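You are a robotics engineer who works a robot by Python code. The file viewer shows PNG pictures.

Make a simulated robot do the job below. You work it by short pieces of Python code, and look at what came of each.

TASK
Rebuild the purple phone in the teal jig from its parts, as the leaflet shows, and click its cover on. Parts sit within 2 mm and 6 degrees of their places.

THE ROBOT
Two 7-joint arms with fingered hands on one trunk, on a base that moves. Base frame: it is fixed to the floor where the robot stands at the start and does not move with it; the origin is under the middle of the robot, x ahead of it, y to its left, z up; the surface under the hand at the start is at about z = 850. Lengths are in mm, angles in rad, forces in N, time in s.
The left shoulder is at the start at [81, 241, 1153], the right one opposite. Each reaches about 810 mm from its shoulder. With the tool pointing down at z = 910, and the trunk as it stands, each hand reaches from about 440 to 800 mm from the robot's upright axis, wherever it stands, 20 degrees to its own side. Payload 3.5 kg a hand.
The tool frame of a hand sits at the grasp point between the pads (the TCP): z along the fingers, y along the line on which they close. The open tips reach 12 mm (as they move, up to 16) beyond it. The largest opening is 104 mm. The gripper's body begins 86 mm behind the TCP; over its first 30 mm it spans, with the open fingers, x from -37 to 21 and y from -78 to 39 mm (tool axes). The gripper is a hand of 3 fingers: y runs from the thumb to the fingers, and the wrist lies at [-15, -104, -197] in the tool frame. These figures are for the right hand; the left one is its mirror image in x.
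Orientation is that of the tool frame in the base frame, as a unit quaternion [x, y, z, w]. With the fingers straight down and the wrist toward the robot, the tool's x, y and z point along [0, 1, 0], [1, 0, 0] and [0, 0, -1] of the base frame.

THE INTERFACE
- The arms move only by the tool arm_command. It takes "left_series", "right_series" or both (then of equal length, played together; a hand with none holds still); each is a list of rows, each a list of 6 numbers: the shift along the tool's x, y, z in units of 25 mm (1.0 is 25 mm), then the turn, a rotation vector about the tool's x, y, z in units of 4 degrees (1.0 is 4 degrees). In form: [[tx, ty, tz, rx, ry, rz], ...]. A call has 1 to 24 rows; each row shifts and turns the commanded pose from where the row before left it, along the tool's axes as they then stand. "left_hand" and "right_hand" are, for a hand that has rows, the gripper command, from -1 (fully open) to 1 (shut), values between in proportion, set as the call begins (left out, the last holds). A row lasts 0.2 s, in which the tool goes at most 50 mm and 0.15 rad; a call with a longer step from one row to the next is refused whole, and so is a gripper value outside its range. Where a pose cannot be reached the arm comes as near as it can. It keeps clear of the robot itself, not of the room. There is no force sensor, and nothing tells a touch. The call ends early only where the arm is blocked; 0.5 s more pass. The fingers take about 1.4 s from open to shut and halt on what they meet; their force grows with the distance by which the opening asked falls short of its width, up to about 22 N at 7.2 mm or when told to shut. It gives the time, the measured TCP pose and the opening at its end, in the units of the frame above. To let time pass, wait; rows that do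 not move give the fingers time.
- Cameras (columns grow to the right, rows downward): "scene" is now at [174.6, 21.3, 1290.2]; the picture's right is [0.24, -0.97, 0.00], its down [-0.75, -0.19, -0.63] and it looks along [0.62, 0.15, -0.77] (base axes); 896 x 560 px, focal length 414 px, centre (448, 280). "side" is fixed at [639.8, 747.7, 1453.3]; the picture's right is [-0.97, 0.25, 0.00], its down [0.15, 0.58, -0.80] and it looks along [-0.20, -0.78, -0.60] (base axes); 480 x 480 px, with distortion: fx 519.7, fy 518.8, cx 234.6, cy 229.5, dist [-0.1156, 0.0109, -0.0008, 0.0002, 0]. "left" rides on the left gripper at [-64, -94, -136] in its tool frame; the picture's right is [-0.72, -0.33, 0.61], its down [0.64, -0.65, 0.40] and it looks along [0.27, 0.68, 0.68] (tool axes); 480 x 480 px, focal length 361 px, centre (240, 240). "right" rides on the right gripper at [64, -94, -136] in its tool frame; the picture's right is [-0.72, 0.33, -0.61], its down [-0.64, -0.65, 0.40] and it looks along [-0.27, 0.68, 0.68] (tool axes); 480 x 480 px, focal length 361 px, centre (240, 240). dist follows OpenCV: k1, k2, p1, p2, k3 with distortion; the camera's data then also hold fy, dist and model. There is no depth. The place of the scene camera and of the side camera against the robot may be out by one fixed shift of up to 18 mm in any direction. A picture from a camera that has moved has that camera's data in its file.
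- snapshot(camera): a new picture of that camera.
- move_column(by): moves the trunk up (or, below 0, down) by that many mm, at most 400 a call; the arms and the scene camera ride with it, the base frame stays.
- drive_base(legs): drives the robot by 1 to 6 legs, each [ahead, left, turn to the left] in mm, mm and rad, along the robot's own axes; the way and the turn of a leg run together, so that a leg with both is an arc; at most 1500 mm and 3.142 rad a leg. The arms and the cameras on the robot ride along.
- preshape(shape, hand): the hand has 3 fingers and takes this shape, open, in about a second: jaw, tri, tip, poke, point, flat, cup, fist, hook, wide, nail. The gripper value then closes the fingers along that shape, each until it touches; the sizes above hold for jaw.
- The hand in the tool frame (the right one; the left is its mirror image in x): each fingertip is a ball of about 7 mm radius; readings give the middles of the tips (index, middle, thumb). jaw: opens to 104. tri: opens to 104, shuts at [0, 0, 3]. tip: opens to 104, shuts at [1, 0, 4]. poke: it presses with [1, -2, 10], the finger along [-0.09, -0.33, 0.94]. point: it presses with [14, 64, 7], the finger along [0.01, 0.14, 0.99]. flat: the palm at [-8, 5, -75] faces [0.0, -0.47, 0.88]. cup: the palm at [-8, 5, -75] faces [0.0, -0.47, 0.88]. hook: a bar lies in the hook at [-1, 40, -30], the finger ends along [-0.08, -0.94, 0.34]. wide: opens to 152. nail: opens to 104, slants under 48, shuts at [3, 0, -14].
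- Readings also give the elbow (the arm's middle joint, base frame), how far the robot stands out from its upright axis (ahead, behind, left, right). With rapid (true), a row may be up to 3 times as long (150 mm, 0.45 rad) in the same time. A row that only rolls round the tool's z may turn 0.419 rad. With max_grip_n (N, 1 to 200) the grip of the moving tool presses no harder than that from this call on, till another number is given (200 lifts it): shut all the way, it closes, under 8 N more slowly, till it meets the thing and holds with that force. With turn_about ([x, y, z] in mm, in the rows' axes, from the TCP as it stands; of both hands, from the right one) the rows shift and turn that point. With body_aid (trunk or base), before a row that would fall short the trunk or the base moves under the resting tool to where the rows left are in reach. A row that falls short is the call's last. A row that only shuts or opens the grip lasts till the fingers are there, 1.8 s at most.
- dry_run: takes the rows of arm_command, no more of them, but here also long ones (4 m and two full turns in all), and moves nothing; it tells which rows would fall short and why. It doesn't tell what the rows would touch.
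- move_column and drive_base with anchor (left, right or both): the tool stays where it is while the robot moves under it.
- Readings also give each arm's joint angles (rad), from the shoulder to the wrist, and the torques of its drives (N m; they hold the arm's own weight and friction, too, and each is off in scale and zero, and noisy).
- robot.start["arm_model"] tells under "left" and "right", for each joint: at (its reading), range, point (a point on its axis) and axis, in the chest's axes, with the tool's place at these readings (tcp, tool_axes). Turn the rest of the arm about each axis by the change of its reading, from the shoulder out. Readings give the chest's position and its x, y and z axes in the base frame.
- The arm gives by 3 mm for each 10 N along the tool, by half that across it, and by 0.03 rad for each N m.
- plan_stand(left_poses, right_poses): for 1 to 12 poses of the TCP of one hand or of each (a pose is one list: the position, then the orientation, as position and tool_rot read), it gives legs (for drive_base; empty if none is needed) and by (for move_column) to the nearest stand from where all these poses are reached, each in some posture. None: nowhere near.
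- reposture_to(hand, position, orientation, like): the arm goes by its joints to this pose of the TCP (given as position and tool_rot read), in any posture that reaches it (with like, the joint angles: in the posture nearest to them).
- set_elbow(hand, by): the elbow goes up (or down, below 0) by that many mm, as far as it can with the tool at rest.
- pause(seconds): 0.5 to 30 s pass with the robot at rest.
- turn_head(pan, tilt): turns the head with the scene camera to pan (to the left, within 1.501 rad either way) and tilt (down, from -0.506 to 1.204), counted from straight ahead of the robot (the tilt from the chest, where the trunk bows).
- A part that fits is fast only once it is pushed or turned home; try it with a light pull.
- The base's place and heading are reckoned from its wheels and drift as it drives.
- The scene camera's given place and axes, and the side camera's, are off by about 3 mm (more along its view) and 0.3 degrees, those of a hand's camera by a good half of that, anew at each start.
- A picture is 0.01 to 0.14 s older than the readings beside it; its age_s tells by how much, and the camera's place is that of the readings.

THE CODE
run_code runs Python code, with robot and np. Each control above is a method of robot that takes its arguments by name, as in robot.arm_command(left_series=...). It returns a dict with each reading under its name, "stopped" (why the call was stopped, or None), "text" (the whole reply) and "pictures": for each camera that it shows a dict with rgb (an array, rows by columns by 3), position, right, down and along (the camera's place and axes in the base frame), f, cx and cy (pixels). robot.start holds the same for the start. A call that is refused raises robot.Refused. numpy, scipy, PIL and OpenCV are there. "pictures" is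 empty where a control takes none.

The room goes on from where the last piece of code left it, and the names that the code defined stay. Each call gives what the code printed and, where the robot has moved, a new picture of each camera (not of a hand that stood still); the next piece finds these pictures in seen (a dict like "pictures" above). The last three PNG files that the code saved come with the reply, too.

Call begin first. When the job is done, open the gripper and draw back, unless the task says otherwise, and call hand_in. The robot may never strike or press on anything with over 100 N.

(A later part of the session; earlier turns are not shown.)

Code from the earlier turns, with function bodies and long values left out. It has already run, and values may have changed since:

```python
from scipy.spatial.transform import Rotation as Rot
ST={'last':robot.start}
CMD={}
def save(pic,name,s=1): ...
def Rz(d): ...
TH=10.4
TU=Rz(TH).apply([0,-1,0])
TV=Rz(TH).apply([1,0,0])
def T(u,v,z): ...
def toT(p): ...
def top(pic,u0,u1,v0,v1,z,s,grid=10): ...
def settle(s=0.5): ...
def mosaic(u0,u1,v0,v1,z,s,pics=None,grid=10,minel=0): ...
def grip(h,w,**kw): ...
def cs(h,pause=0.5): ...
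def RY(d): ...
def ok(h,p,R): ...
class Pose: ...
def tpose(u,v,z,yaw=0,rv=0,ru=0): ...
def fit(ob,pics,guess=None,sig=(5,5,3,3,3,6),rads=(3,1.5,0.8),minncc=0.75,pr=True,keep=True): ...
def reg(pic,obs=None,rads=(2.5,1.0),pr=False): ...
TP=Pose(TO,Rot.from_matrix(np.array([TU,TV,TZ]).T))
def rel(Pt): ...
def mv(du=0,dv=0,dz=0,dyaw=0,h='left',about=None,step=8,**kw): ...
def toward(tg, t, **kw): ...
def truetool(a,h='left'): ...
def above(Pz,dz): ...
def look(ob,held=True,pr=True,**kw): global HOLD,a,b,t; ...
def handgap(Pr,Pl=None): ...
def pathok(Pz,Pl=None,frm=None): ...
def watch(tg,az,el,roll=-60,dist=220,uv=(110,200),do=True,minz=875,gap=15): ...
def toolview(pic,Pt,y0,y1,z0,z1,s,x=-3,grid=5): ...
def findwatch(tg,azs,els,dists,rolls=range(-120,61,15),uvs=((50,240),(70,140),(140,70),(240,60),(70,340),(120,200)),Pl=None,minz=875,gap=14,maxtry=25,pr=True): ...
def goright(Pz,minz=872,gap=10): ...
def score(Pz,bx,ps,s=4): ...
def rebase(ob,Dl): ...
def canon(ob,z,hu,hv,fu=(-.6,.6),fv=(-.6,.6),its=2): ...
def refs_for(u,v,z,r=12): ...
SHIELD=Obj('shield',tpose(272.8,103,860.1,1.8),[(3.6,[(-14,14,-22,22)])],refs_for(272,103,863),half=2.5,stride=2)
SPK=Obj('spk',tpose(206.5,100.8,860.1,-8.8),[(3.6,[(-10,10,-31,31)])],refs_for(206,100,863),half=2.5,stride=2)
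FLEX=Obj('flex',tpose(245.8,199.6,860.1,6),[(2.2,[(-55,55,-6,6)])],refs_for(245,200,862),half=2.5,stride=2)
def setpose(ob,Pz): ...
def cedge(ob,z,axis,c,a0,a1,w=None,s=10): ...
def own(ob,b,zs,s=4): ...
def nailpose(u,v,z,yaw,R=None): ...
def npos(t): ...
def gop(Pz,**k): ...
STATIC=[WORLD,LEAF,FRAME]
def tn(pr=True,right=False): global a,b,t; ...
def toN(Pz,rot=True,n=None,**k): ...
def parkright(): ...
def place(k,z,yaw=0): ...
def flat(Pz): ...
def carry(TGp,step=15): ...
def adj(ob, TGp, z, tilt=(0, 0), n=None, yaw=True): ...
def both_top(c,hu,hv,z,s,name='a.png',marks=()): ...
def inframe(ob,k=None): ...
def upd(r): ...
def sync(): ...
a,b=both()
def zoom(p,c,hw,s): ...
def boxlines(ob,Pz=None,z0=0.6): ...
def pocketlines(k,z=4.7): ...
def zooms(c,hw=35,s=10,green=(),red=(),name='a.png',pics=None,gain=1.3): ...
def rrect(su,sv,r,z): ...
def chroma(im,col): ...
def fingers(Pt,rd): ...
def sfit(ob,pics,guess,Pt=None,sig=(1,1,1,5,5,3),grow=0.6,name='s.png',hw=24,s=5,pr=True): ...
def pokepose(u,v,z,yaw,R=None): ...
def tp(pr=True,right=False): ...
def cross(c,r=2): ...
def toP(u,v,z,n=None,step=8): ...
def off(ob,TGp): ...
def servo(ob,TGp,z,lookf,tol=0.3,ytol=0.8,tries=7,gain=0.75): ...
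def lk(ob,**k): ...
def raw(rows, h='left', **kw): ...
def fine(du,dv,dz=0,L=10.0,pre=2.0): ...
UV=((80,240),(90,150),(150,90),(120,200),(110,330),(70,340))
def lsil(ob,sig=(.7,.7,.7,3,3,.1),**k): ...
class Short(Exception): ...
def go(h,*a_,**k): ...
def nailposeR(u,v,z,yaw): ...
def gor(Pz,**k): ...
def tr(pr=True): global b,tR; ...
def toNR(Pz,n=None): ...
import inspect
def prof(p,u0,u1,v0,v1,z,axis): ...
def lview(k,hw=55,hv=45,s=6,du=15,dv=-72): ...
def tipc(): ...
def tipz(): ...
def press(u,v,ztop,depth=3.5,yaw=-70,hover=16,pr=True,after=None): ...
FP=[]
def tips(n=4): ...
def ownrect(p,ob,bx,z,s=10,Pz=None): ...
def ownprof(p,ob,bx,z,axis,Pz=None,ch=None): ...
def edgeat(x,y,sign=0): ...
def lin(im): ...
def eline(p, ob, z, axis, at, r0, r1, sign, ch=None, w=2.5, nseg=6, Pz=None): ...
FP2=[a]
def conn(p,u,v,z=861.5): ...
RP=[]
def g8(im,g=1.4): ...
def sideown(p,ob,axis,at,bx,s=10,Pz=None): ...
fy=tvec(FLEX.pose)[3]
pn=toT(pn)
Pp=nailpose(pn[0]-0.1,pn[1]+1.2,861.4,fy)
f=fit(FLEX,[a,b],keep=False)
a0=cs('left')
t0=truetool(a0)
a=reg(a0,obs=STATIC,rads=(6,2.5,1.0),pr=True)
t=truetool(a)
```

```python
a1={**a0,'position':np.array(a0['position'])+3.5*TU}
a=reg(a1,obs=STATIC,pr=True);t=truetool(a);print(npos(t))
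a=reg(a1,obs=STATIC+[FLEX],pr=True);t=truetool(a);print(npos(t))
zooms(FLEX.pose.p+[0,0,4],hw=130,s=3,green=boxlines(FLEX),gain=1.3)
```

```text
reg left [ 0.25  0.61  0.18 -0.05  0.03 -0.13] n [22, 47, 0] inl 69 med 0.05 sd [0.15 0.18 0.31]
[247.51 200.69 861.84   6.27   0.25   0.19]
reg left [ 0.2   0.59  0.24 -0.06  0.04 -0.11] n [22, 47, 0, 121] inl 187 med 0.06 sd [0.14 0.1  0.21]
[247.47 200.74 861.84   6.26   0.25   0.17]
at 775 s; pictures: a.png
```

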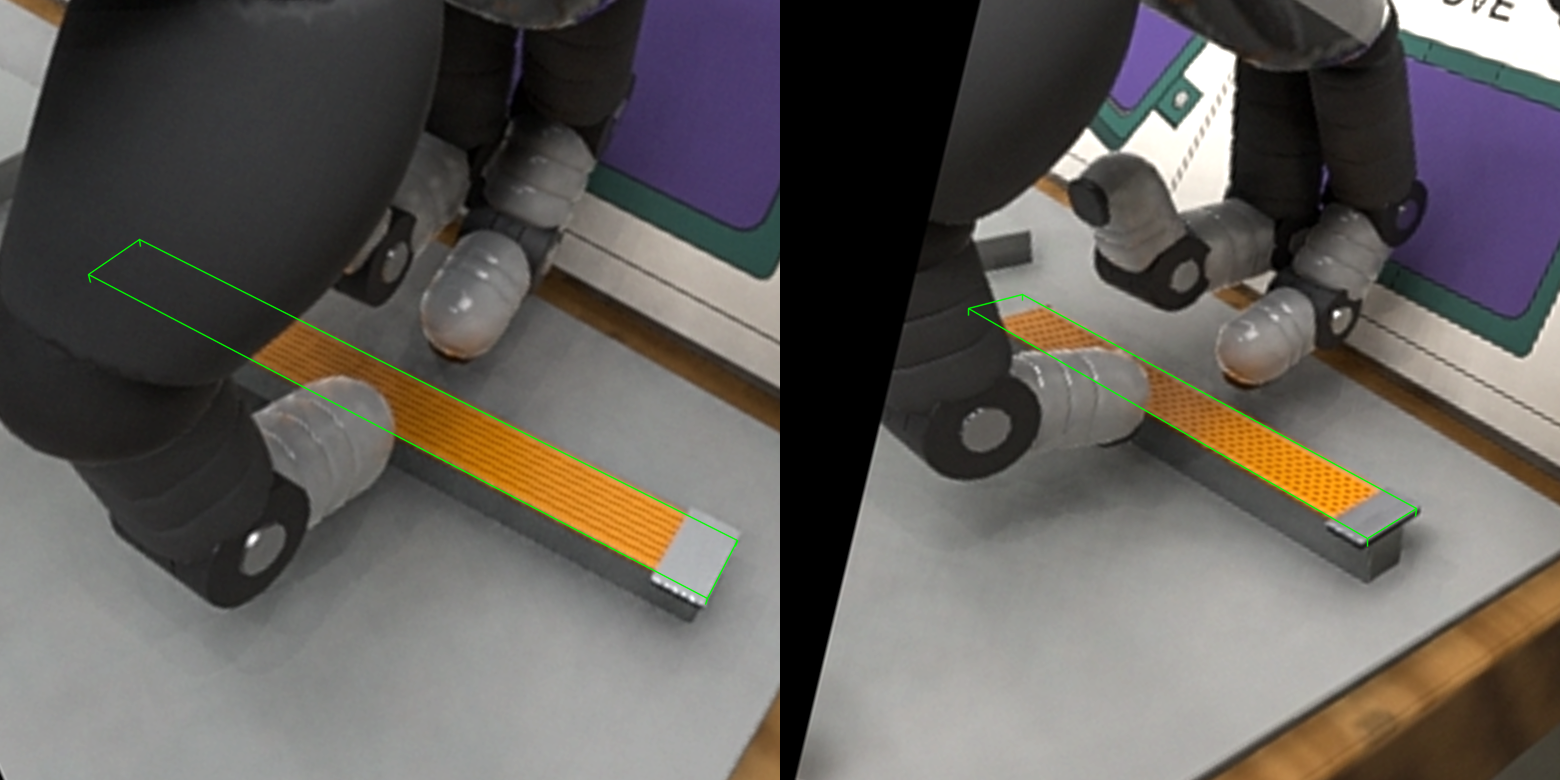

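```python
import io,contextlib,re
_reg=reg
def regn(pic,obs=None,**k):
    s=io.StringIO()
    with contextlib.redirect_stdout(s): q=_reg(pic,obs=obs,pr=True,**k)
    m=re.search(r'inl (\d+)',s.getvalue());return q,(int(m.group(1)) if m else 0),s.getvalue()
def reg(pic,obs=None,rads=(2.5,1.0),pr=False):
    q,n,s=regn(pic,obs,rads=rads)
    sd=re.search(r'sd \[(.*?)\]',s);sd=max(map(float,sd.group(1).split())) if sd else 9
    if n<80 or sd>0.4:
        for d in(TU,-TU,TV,-TV):
            q2,n2,s2=regn({**pic,'position':np.array(pic['position'])+2.5*d},obs,rads=rads)
            if n2>n*1.15+3: q,n,s=q2,n2,s2
    if pr:print(s,end='')
    q['inl']=n;return q
def finez(dz,L=10.4):
    th=np.degrees(dz/L)
    return raw([[0,0,0,0,th,0],[L/2,0,0,0,0,0],[L/2,0,0,0,0,0],[0,0,0,0,-th,0],[-L/2,0,0,0,0,0],[-L/2,0,0,0,0,0]])
finez(-0.54)
a=reg(cs('left'),obs=STATIC+[FLEX],pr=True);t=truetool(a);print(npos(t),npos(Pose(*CMD['left'])))
```

```text
reg left [ 2.16 -0.27 -0.3  -0.02  0.06  0.01] n [22, 48, 0, 121] inl 188 med 0.06 sd [0.14 0.09 0.21]
[246.95 200.53 861.34   6.23  -0.34  -0.24] [246.41 201.65 861.18   5.08   0.23  -0.09]
at 777 s; pictures: scene, side
```

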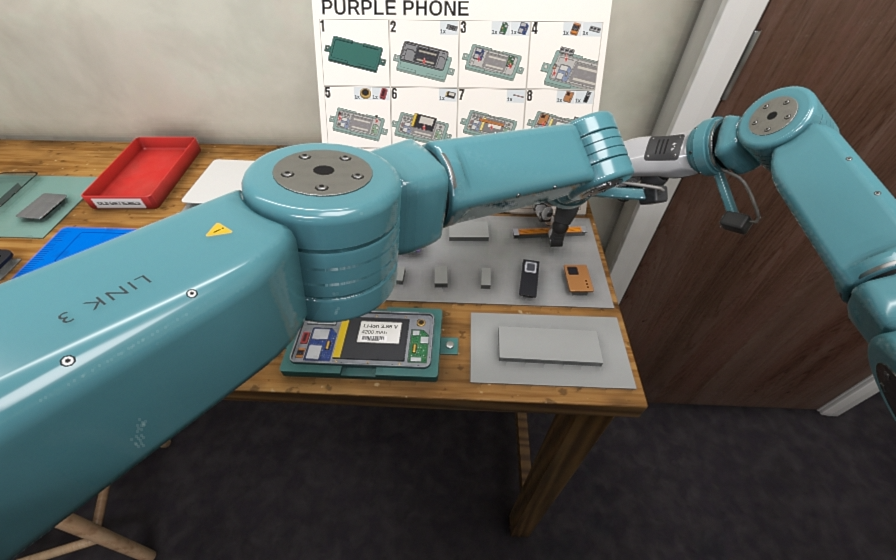

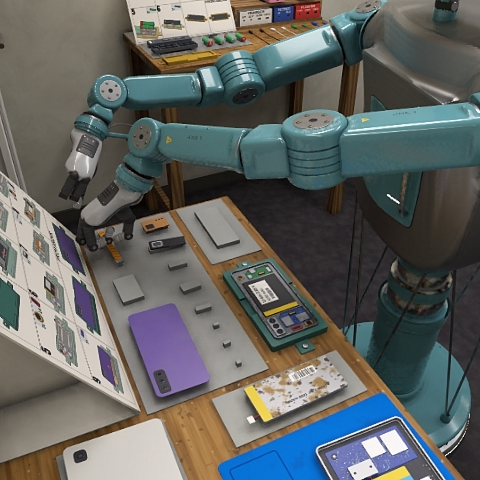

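```python
r=grip('left',-5,max_grip_n=4);settle();print(ST['last']['left_grip_width'])
look(FLEX,held=False);HOLD=t.inv()*FLEX.pose;print('hold',HOLD.p)
raw([[0,0,-2.08,0,0,0],[0,0,-2.08,0,0,0]])
look(FLEX);print('hold',HOLD.p)
zooms(FLEX.pose.p+[0,0,2],hw=130,s=3,green=boxlines(FLEX),gain=1.3)
```

```text
5.7
flex u 246.58 v 198.87 z 859.89 yaw 6.13 rotV 0.17 rotU 1.35 | n [104, 107] inl 196 med 0.09 sd [0.16 0.14 0.15 0.44 0.15 0.17]
   tool [244.47 199.48 855.57   6.25  -0.34  -0.22] cmd [243.87 200.61 855.2 ] w 5.7
hold [-2.06 -0.85 -4.31]
flex u 246.59 v 199.11 z 863.13 yaw 6.77 rotV 0.84 rotU 1.36 | n [103, 102] inl 187 med 0.07 sd [0.15 0.15 0.17 0.43 0.21 0.22]
   tool [244.53 199.67 859.08   6.24  -0.28  -0.2 ] cmd [243.89 200.62 859.36] w 5.6
hold [-2.02 -0.8  -4.04]
at 780 s; pictures: scene, left, side, a.png
```

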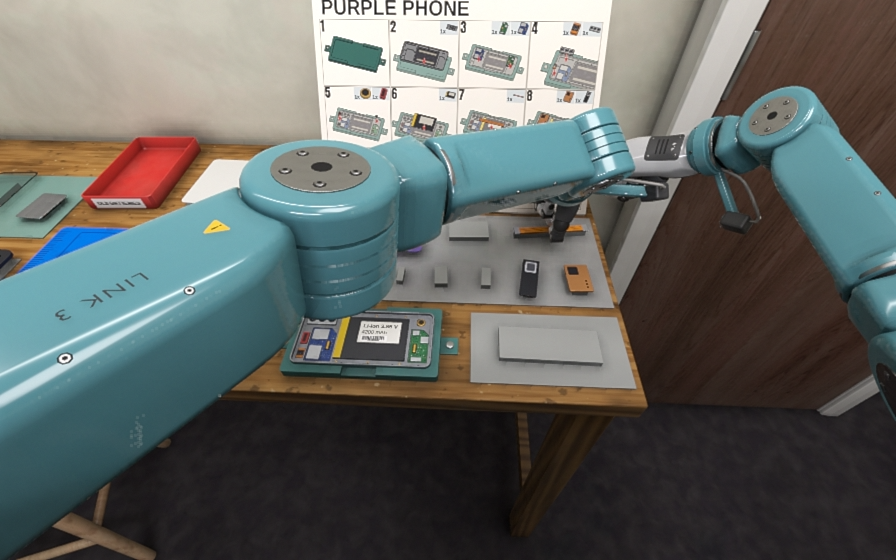

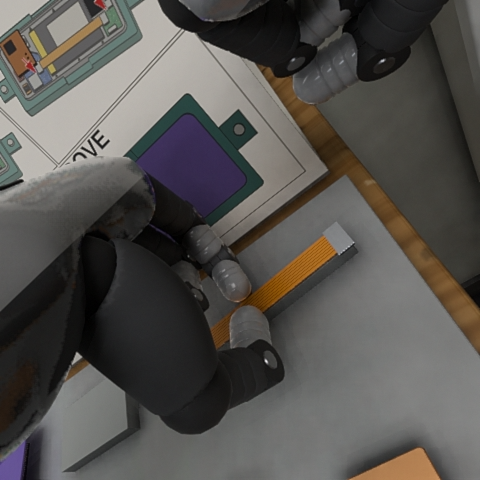

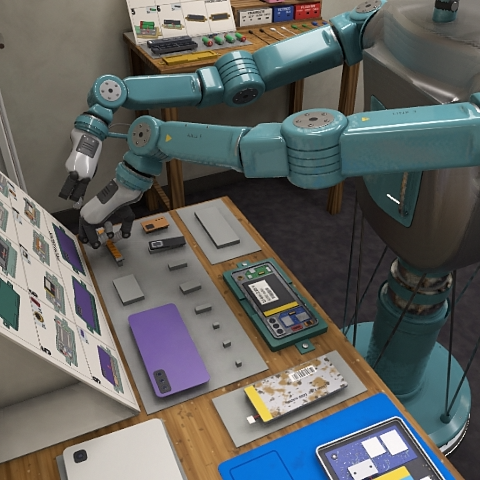

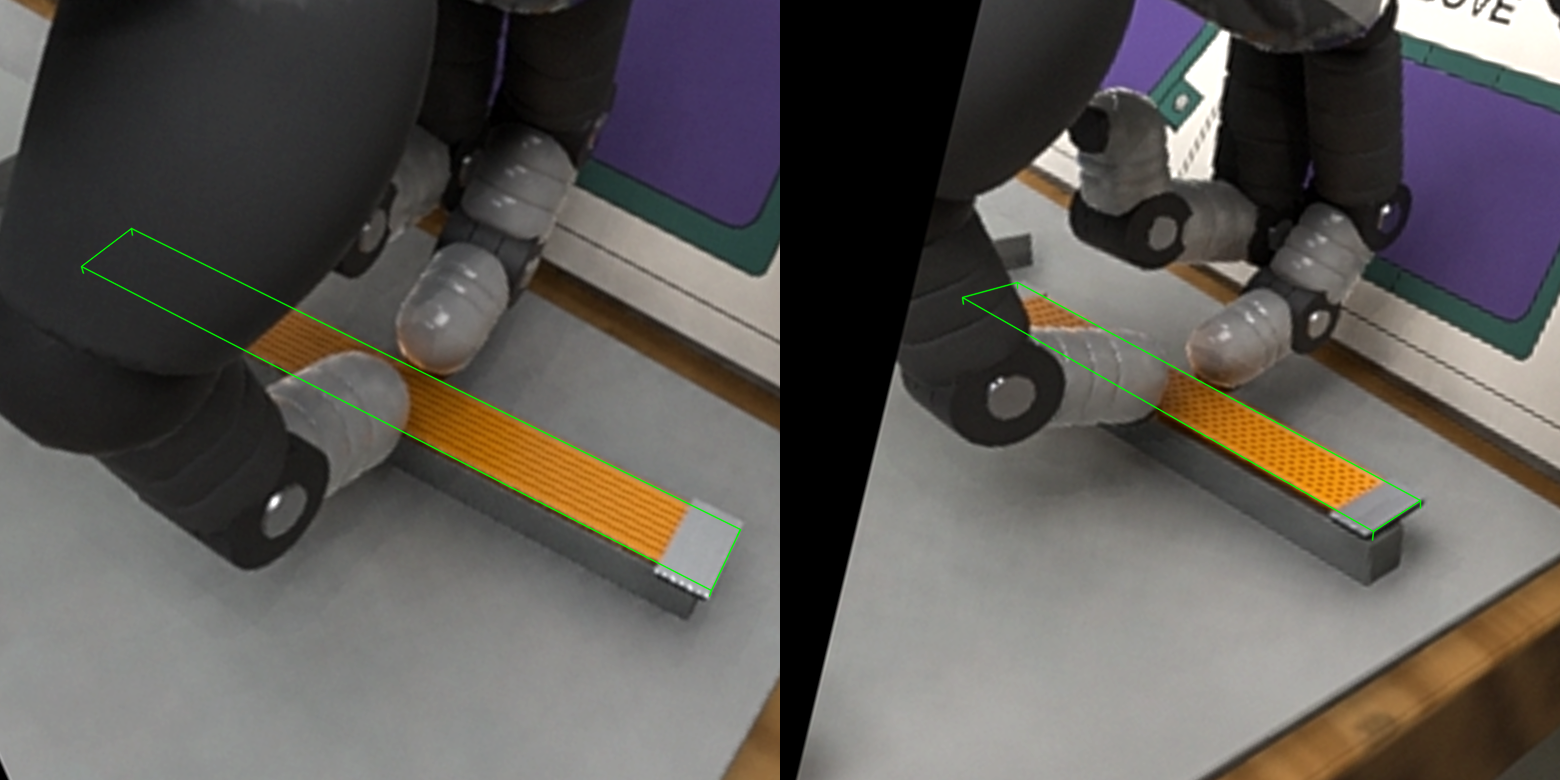

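```python
raw([[0,0,-3.12,0,0,0]])
for i in range(3):
    look(FLEX,pr=False);print(ST['last']['clock'],FLEX.pose,HOLD.p)
```

```text
781.4 u 247.09 v 199.35 z 866.76 yaw 6.32 rotV 0.31 rotU 1.47 [-2.12 -0.62 -3.78]
781.9 u 247.17 v 199.41 z 866.61 yaw 6.20 rotV 0.14 rotU 1.46 [-2.16 -0.53 -3.66]
782.4 u 247.19 v 199.45 z 866.52 yaw 6.11 rotV 0.04 rotU 1.48 [-2.16 -0.46 -3.58]
at 782 s; pictures: scene, left, side
```

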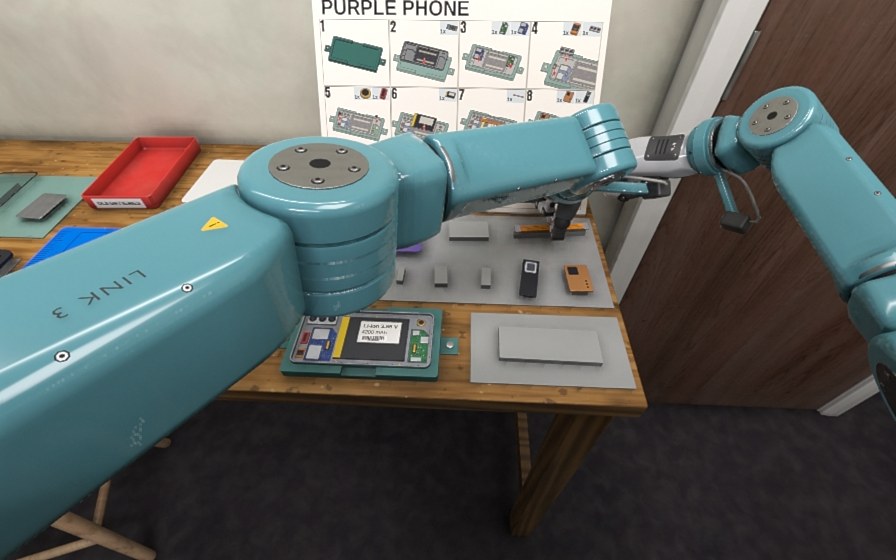

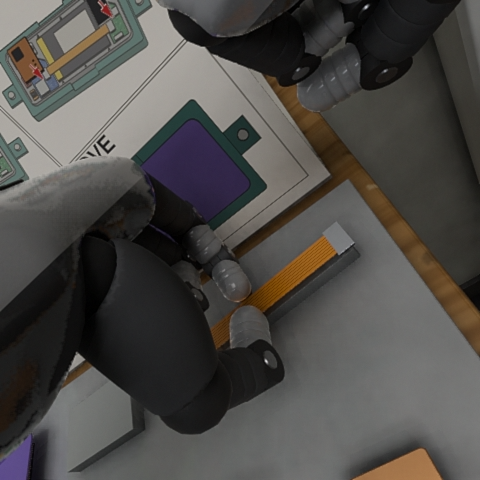

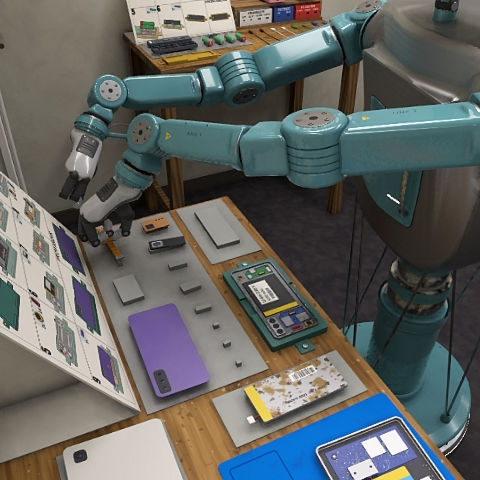

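```python
HOLD=Pose([-2.06,-0.8,-4.1],HOLD.R)
mv(dz=22,step=8);mv(dv=-40,dz=12,step=12);tn(False)
TG=tpose(7.8,-16.98,861.4,-0.14);print(TG)
q=above(TG,35)*HOLD.inv();q=Pose(q.p,RY(rel(q)[3]));print(rel(q),ok('left',q.p,q.R))
toward(q,t,step=18);tn()
qf=above(q,-35)
W=findwatch(TG.p+[0,0,2],[85,92,78,100],[30,38,45],[200,230,260],uvs=UV,Pl=[qf,above(qf,40)],minz=885,gap=18)
print(goright(W))
toward(above(qf,12),t,step=8)
look(FLEX);print('hold',HOLD.p)
zooms(FLEX.pose.p,hw=130,s=3,green=boxlines(FLEX),red=cross(T(-44.45,-16.85,861.5))+cross(T(60.02,-17.1,861.5)),gain=1.3)
```

```text
u 7.80 v -16.98 z 861.40 yaw -0.14 rotV 0.00 rotU 0.00
[  5.76 -16.3  892.27   0.02   0.     0.  ] ok
nail [ 10.7  -19.16 897.17   0.2   -0.22   0.19] cmd [  7.66 -13.99 898.67] w 0.0
view (85, 30, -60, 230, (150, 90)) [102.11  72.88 887.46] gap 40
True
flex u 10.62 v -15.54 z 874.35 yaw -0.30 rotV -0.14 rotU 1.57 | n [23, 7] inl 30 med 0.01 sd [0.23 0.53 0.2  2.13 0.15 1.09]
   tool [  5.39 -15.68 869.32  -0.24  -0.12   0.11] cmd [  2.68 -11.09 870.78] w 0.0
hold [-5.25  0.18 -5.02]
at 793 s; pictures: scene, right, left, side, a.png
```

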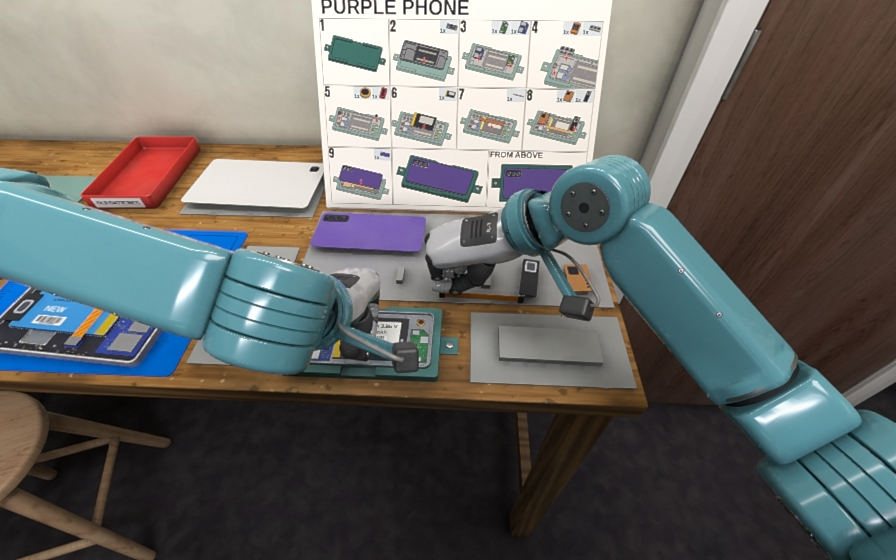

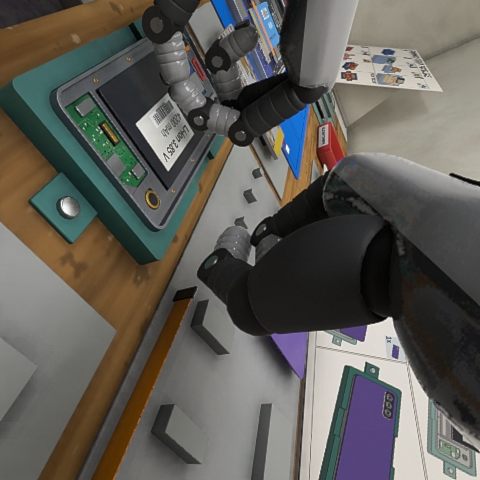

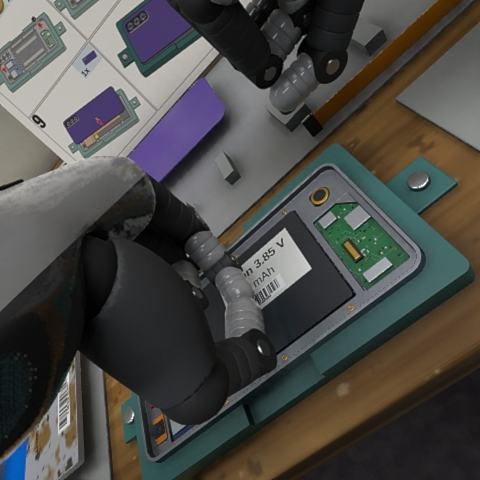

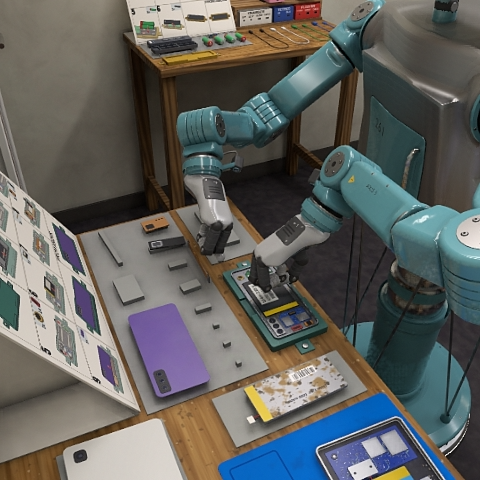

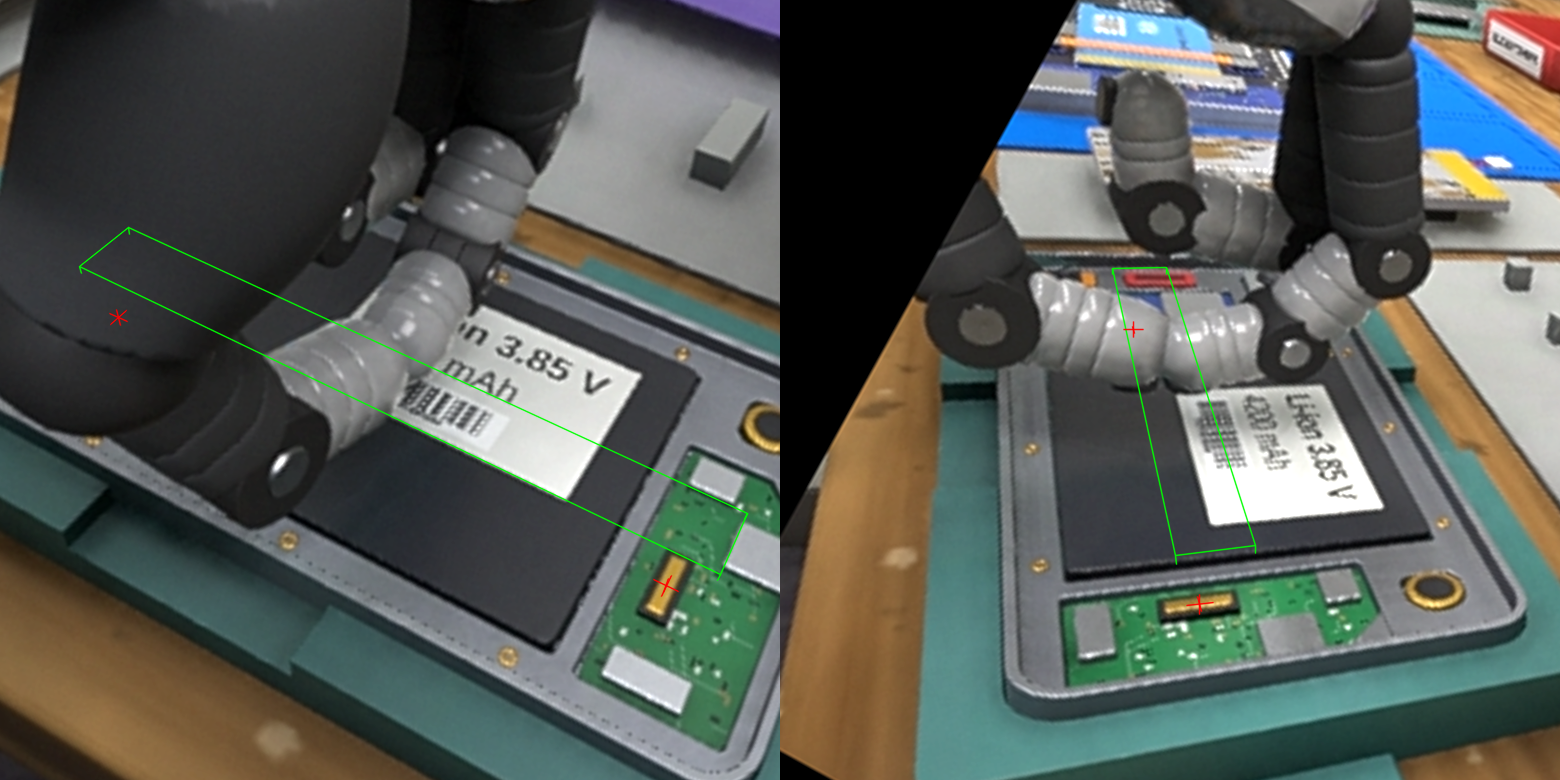

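```python
mv(dz=50,step=15)
XP=[b]
for tg,az,el,d in [((140,60,855),[0,10,-10],[55,65],[190,220]),((140,60,855),[0,10,-10],[25,30],[190,220]),((140,60,855),[80,90,70],[35,45],[200,230])]:
    W=findwatch(T(*tg),az,el,d,uvs=((120,200),(130,130),(110,330),(150,90)),minz=890)
    if W is not None and goright(W): tr(False);XP.append(b)
save(np.hstack([p['rgb'] for p in XP[1:]]),'a.png')
save(np.vstack([top(p,60,240,30,110,852,7) for p in XP[1:3]]),'b.png')
fit(SPK,XP[1:],keep=False);fit(SHIELD,XP[1:],keep=False);print(SPK.pose,SHIELD.pose)
```

```text
view (0, 55, -75, 190, (110, 330)) [146.77  88.54 902.7 ] gap 51
view (0, 25, -90, 190, (110, 330)) [133.41  60.88 910.6 ] gap 40
view (80, 35, -120, 200, (130, 130)) [146.89 109.77 944.56] gap 103
spk u 206.62 v 101.48 z 859.93 yaw -9.39 rotV 0.65 rotU 0.23 | n [171, 146, 30] inl 273 med 0.18 sd [0.04 0.08 0.05 0.09 0.25 0.15]
shield too few matches [0, 0, 0]
u 206.41 v 100.78 z 860.10 yaw -9.47 rotV 0.00 rotU 0.00 u 272.88 v 103.00 z 860.10 yaw 2.04 rotV 0.00 rotU 0.00
at 802 s; pictures: scene, right, left, side, a.png, b.png
```

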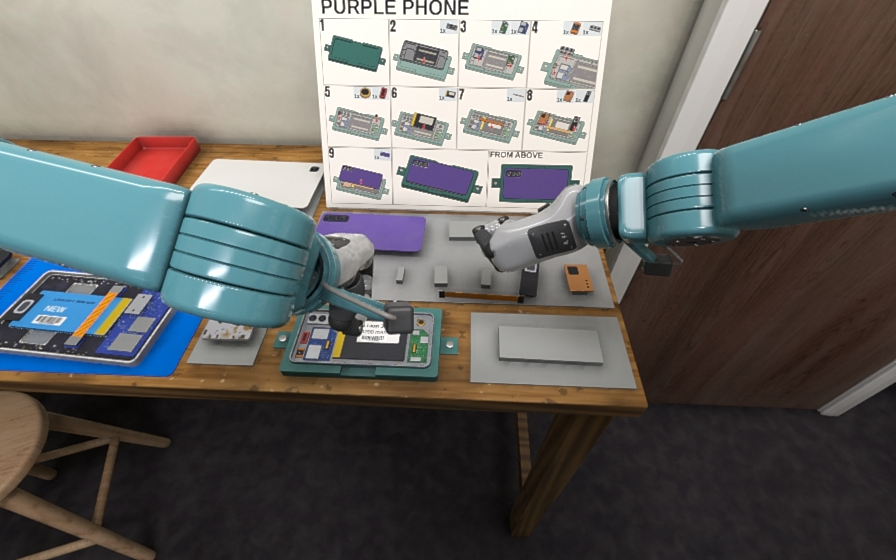

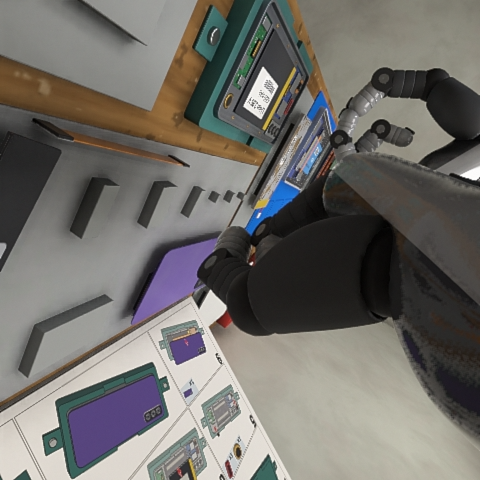

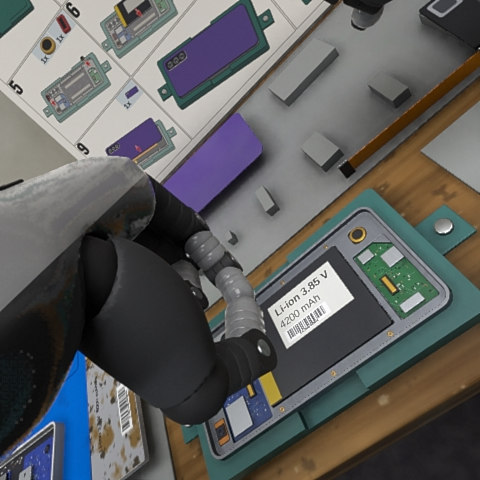

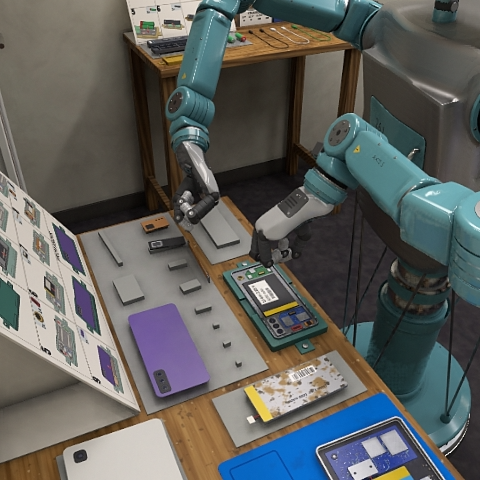

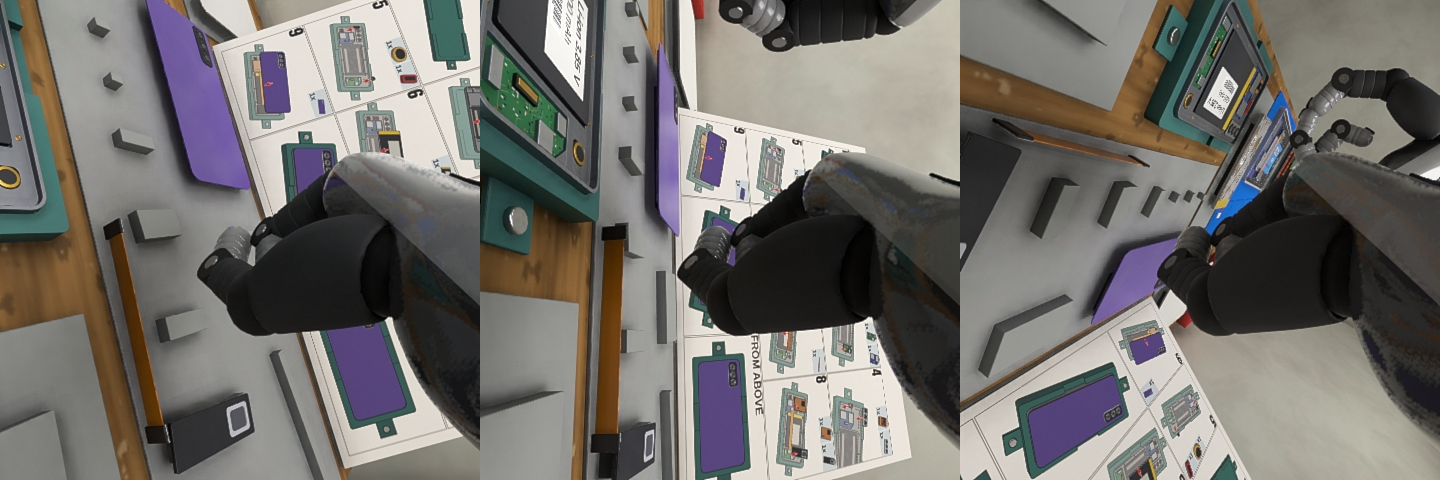

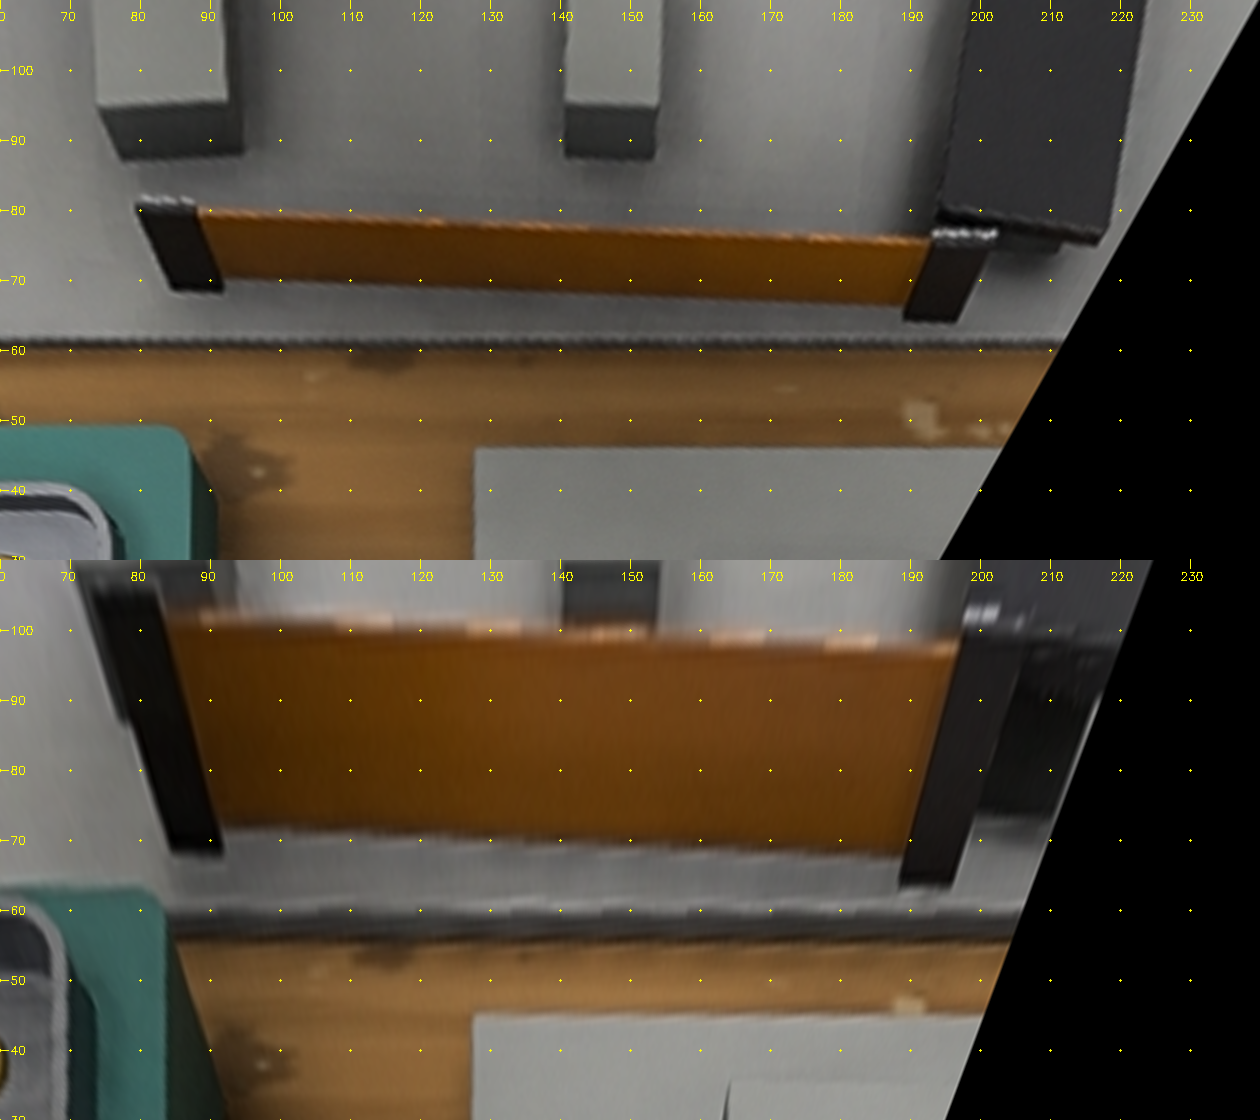

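```python
def tri(obs):
    A=np.zeros((3,3));B=np.zeros(3)
    for p,X in obs:
        o=np.array(p['position']);d=T(*X)-o;d/=np.linalg.norm(d);M=np.eye(3)-np.outer(d,d);A+=M;B+=M@o
    return toT(np.linalg.solve(A,B))
print('L top',tri([(XP[1],(88.2,80.3,852)),(XP[2],(82.5,105.5,852))]),'L bot',tri([(XP[1],(92,68.3,852)),(XP[2],(92,67.7,852))]))
print('R top',tri([(XP[1],(193,75.5,852)),(XP[2],(197.8,101,852))]),'R bot',tri([(XP[1],(189,64.2,852)),(XP[2],(188.5,63.4,852))]))
zooms(T(193,67,860),hw=45,s=7,pics=[XP[1],XP[3]],gain=1.8)
save(top(XP[1],140,300,-50,40,860.7,6),'b.png')
im=mosaic(140,300,-50,40,860.7,6,pics=[p for p in FP+FP2+RP if True]);save(im,'b.png')
```

```text
L top [ 92.19  69.18 865.13] L bot [ 91.82  68.6  851.6 ]
R top [188.42  64.51 865.49] R bot [188.99  64.6  851.48]
at 802 s; pictures: a.png, b.png
```

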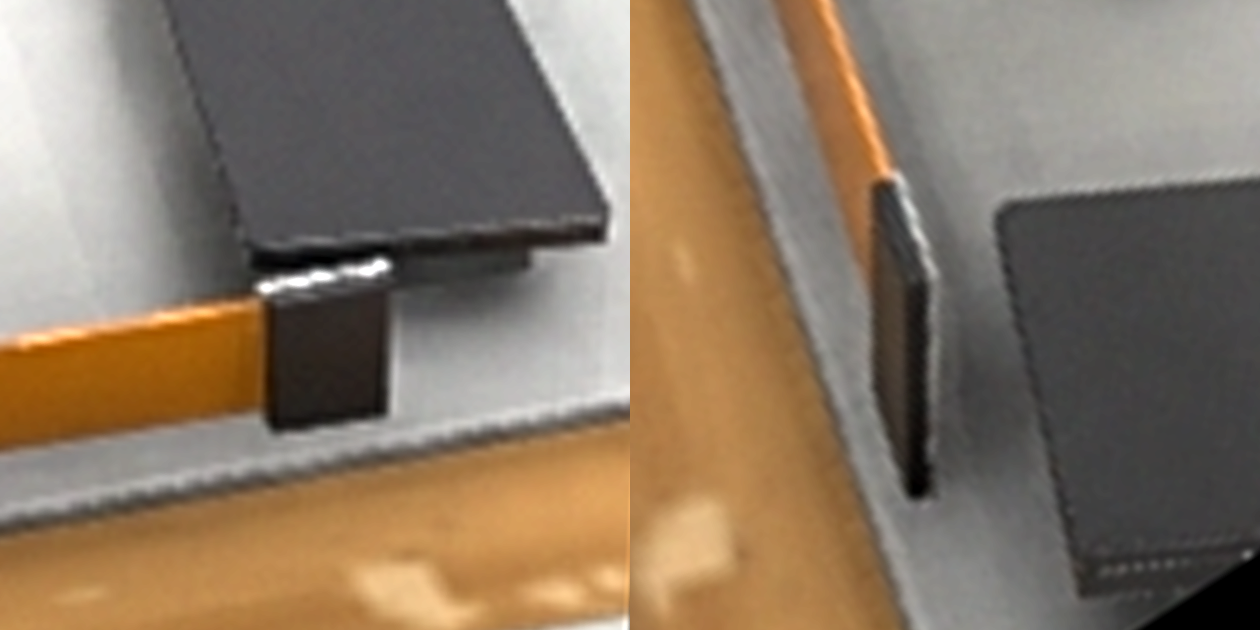

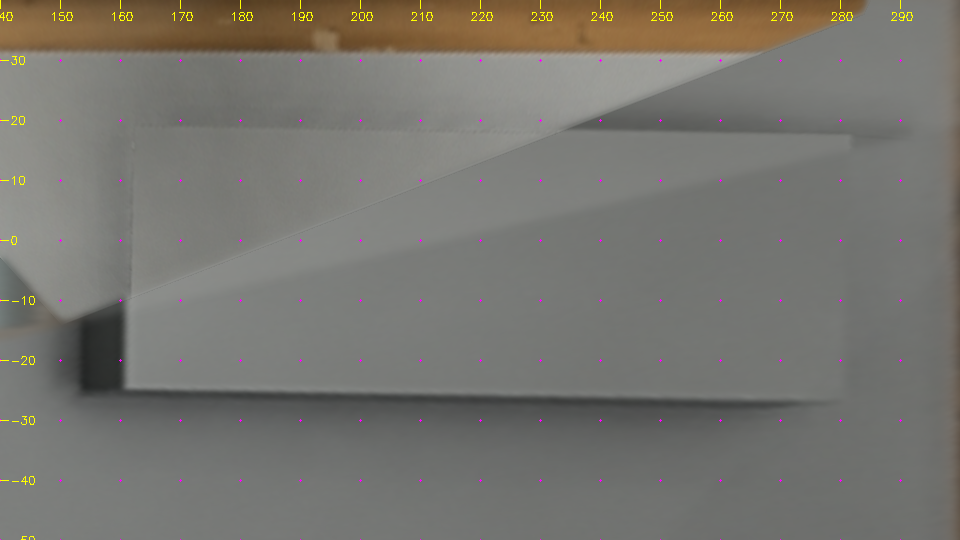

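```python
print(parkright())
upd(robot.preshape(shape='jaw',hand='left'))
grip('left',12,max_grip_n=4)
Rj=RY(-2.6);cj=T(128,68.55,861.5)
GJ=Pose(cj-Rj.apply([0,0.3,3.6]),Rj);print(rel(GJ),ok('left',above(GJ,50).p,GJ.R),handgap(Pose(*CMD['right']),above(GJ,50)))
W=findwatch(cj,[87,80,95],[25,32,40],[210,240,270],uvs=UV,Pl=[GJ,above(GJ,50)],minz=888,gap=20)
print(goright(W))
gop(above(GJ,50));tn(False)
toward(above(GJ,20),t);tn(False,right=True);print(rel(t));print(np.round(tips(4),1))
FS=Pose(T(140.4,66.75,858.6),Rz(TH-2.58)*Rot.from_euler('x',-90,degrees=True));FS=FS*Pose([0,0,-0.6]);FLEX.pose=FS
zooms(cj+[0,0,8],hw=90,s=4,green=boxlines(FLEX),gain=1.3)
```

```text
True
[127.99  68.25 865.1   -2.6    0.     0.  ] ok 15.081654361640105
view (87, 25, -75, 240, (150, 90)) [219.06 164.07 905.8 ] gap 40
True
[128.06  69.01 884.21  -2.75  -0.13   0.05]
[ -6.7  12.6   4.   10.9  13.8   3.8   0.1 -13.5   3.4  12.8]
at 820 s; pictures: scene, right, left, side, a.png
```

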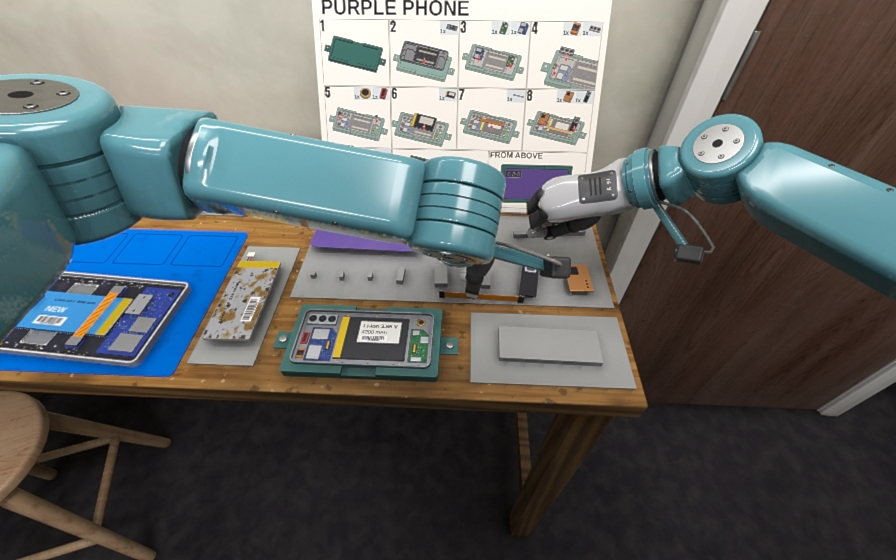

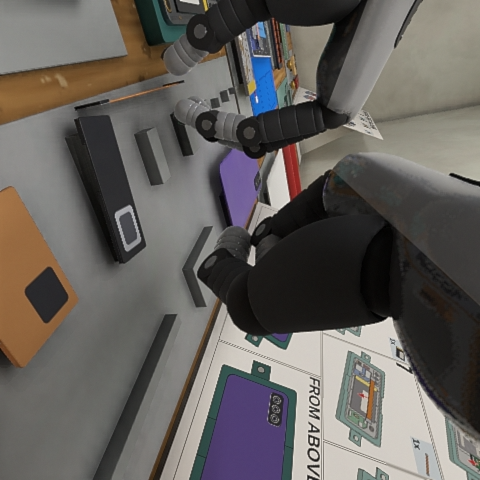

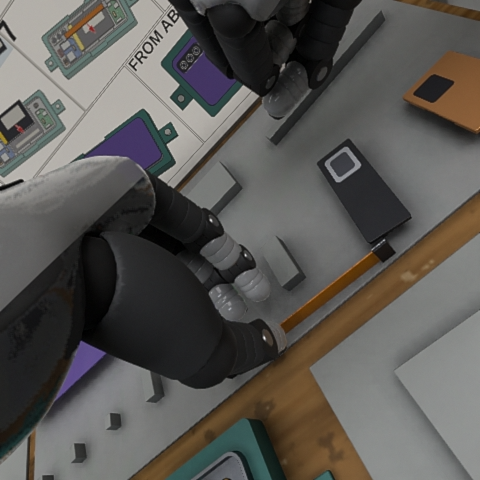

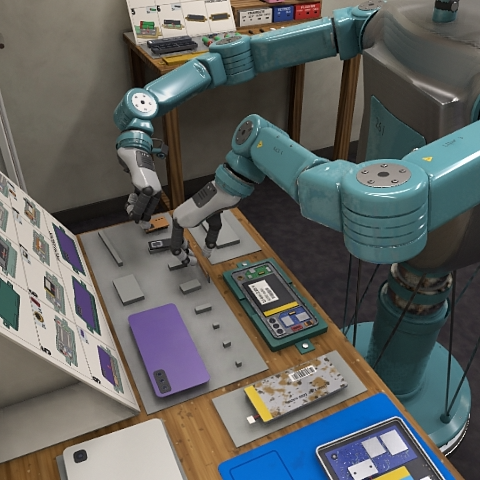

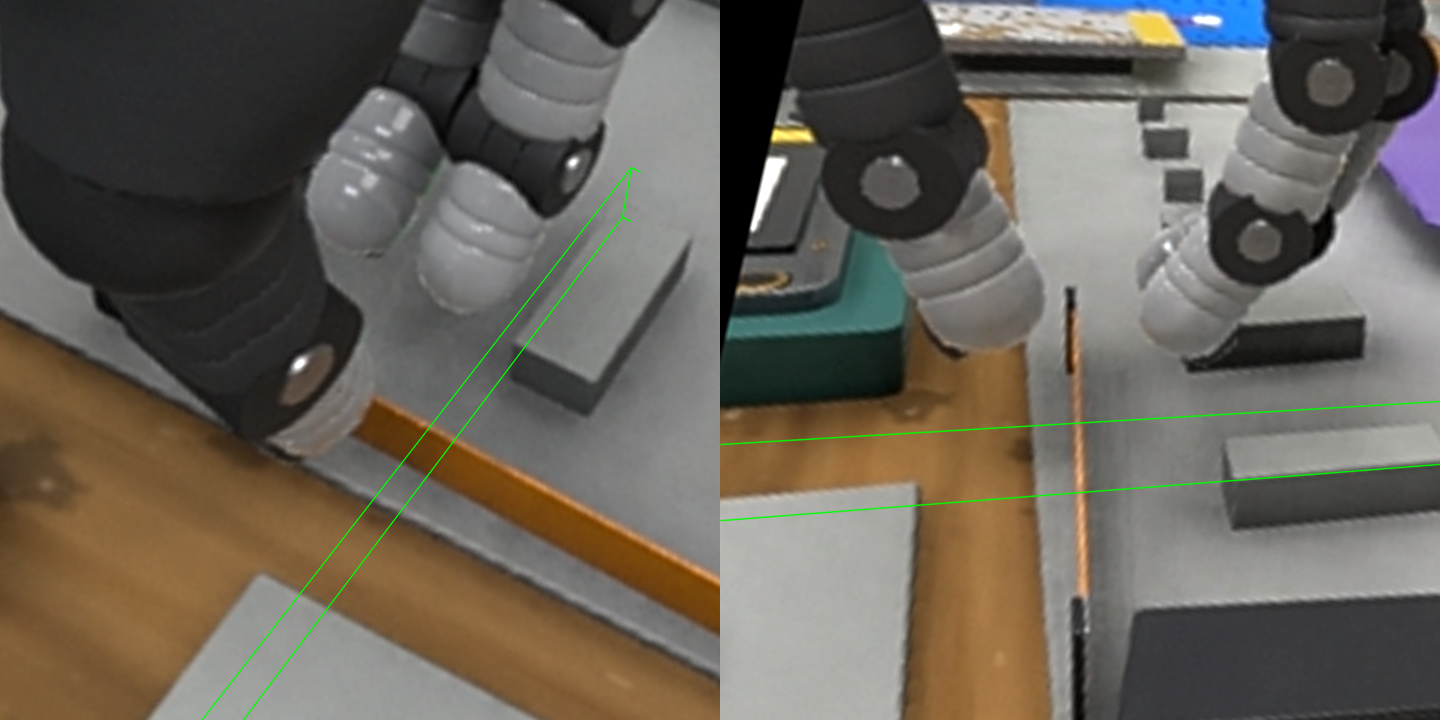

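```python
FS=Pose(T(140.4,66.75,858.6),TP.R*Rz(-2.58)*Rot.from_euler('x',-90,degrees=True))*Pose([0,0,-0.6]);FLEX.pose=FS
GJ=Pose(cj-Rj.apply([0,0.8,3.6]),Rj)
tn(False);toward(above(GJ,11),t);tn(False);print(rel(t))
toward(above(GJ,0),t,n=4);tn(False,right=True);print(rel(t),rel(GJ))
zooms(cj,hw=60,s=6,green=boxlines(FLEX),gain=1.3)
```

```text
[128.16  67.63 875.79  -2.29  -0.13   0.06]
[128.21  67.58 865.68  -2.77   0.4   -0.01] [127.96  67.75 865.1   -2.6    0.     0.  ]
at 824 s; pictures: scene, left, side, a.png
```

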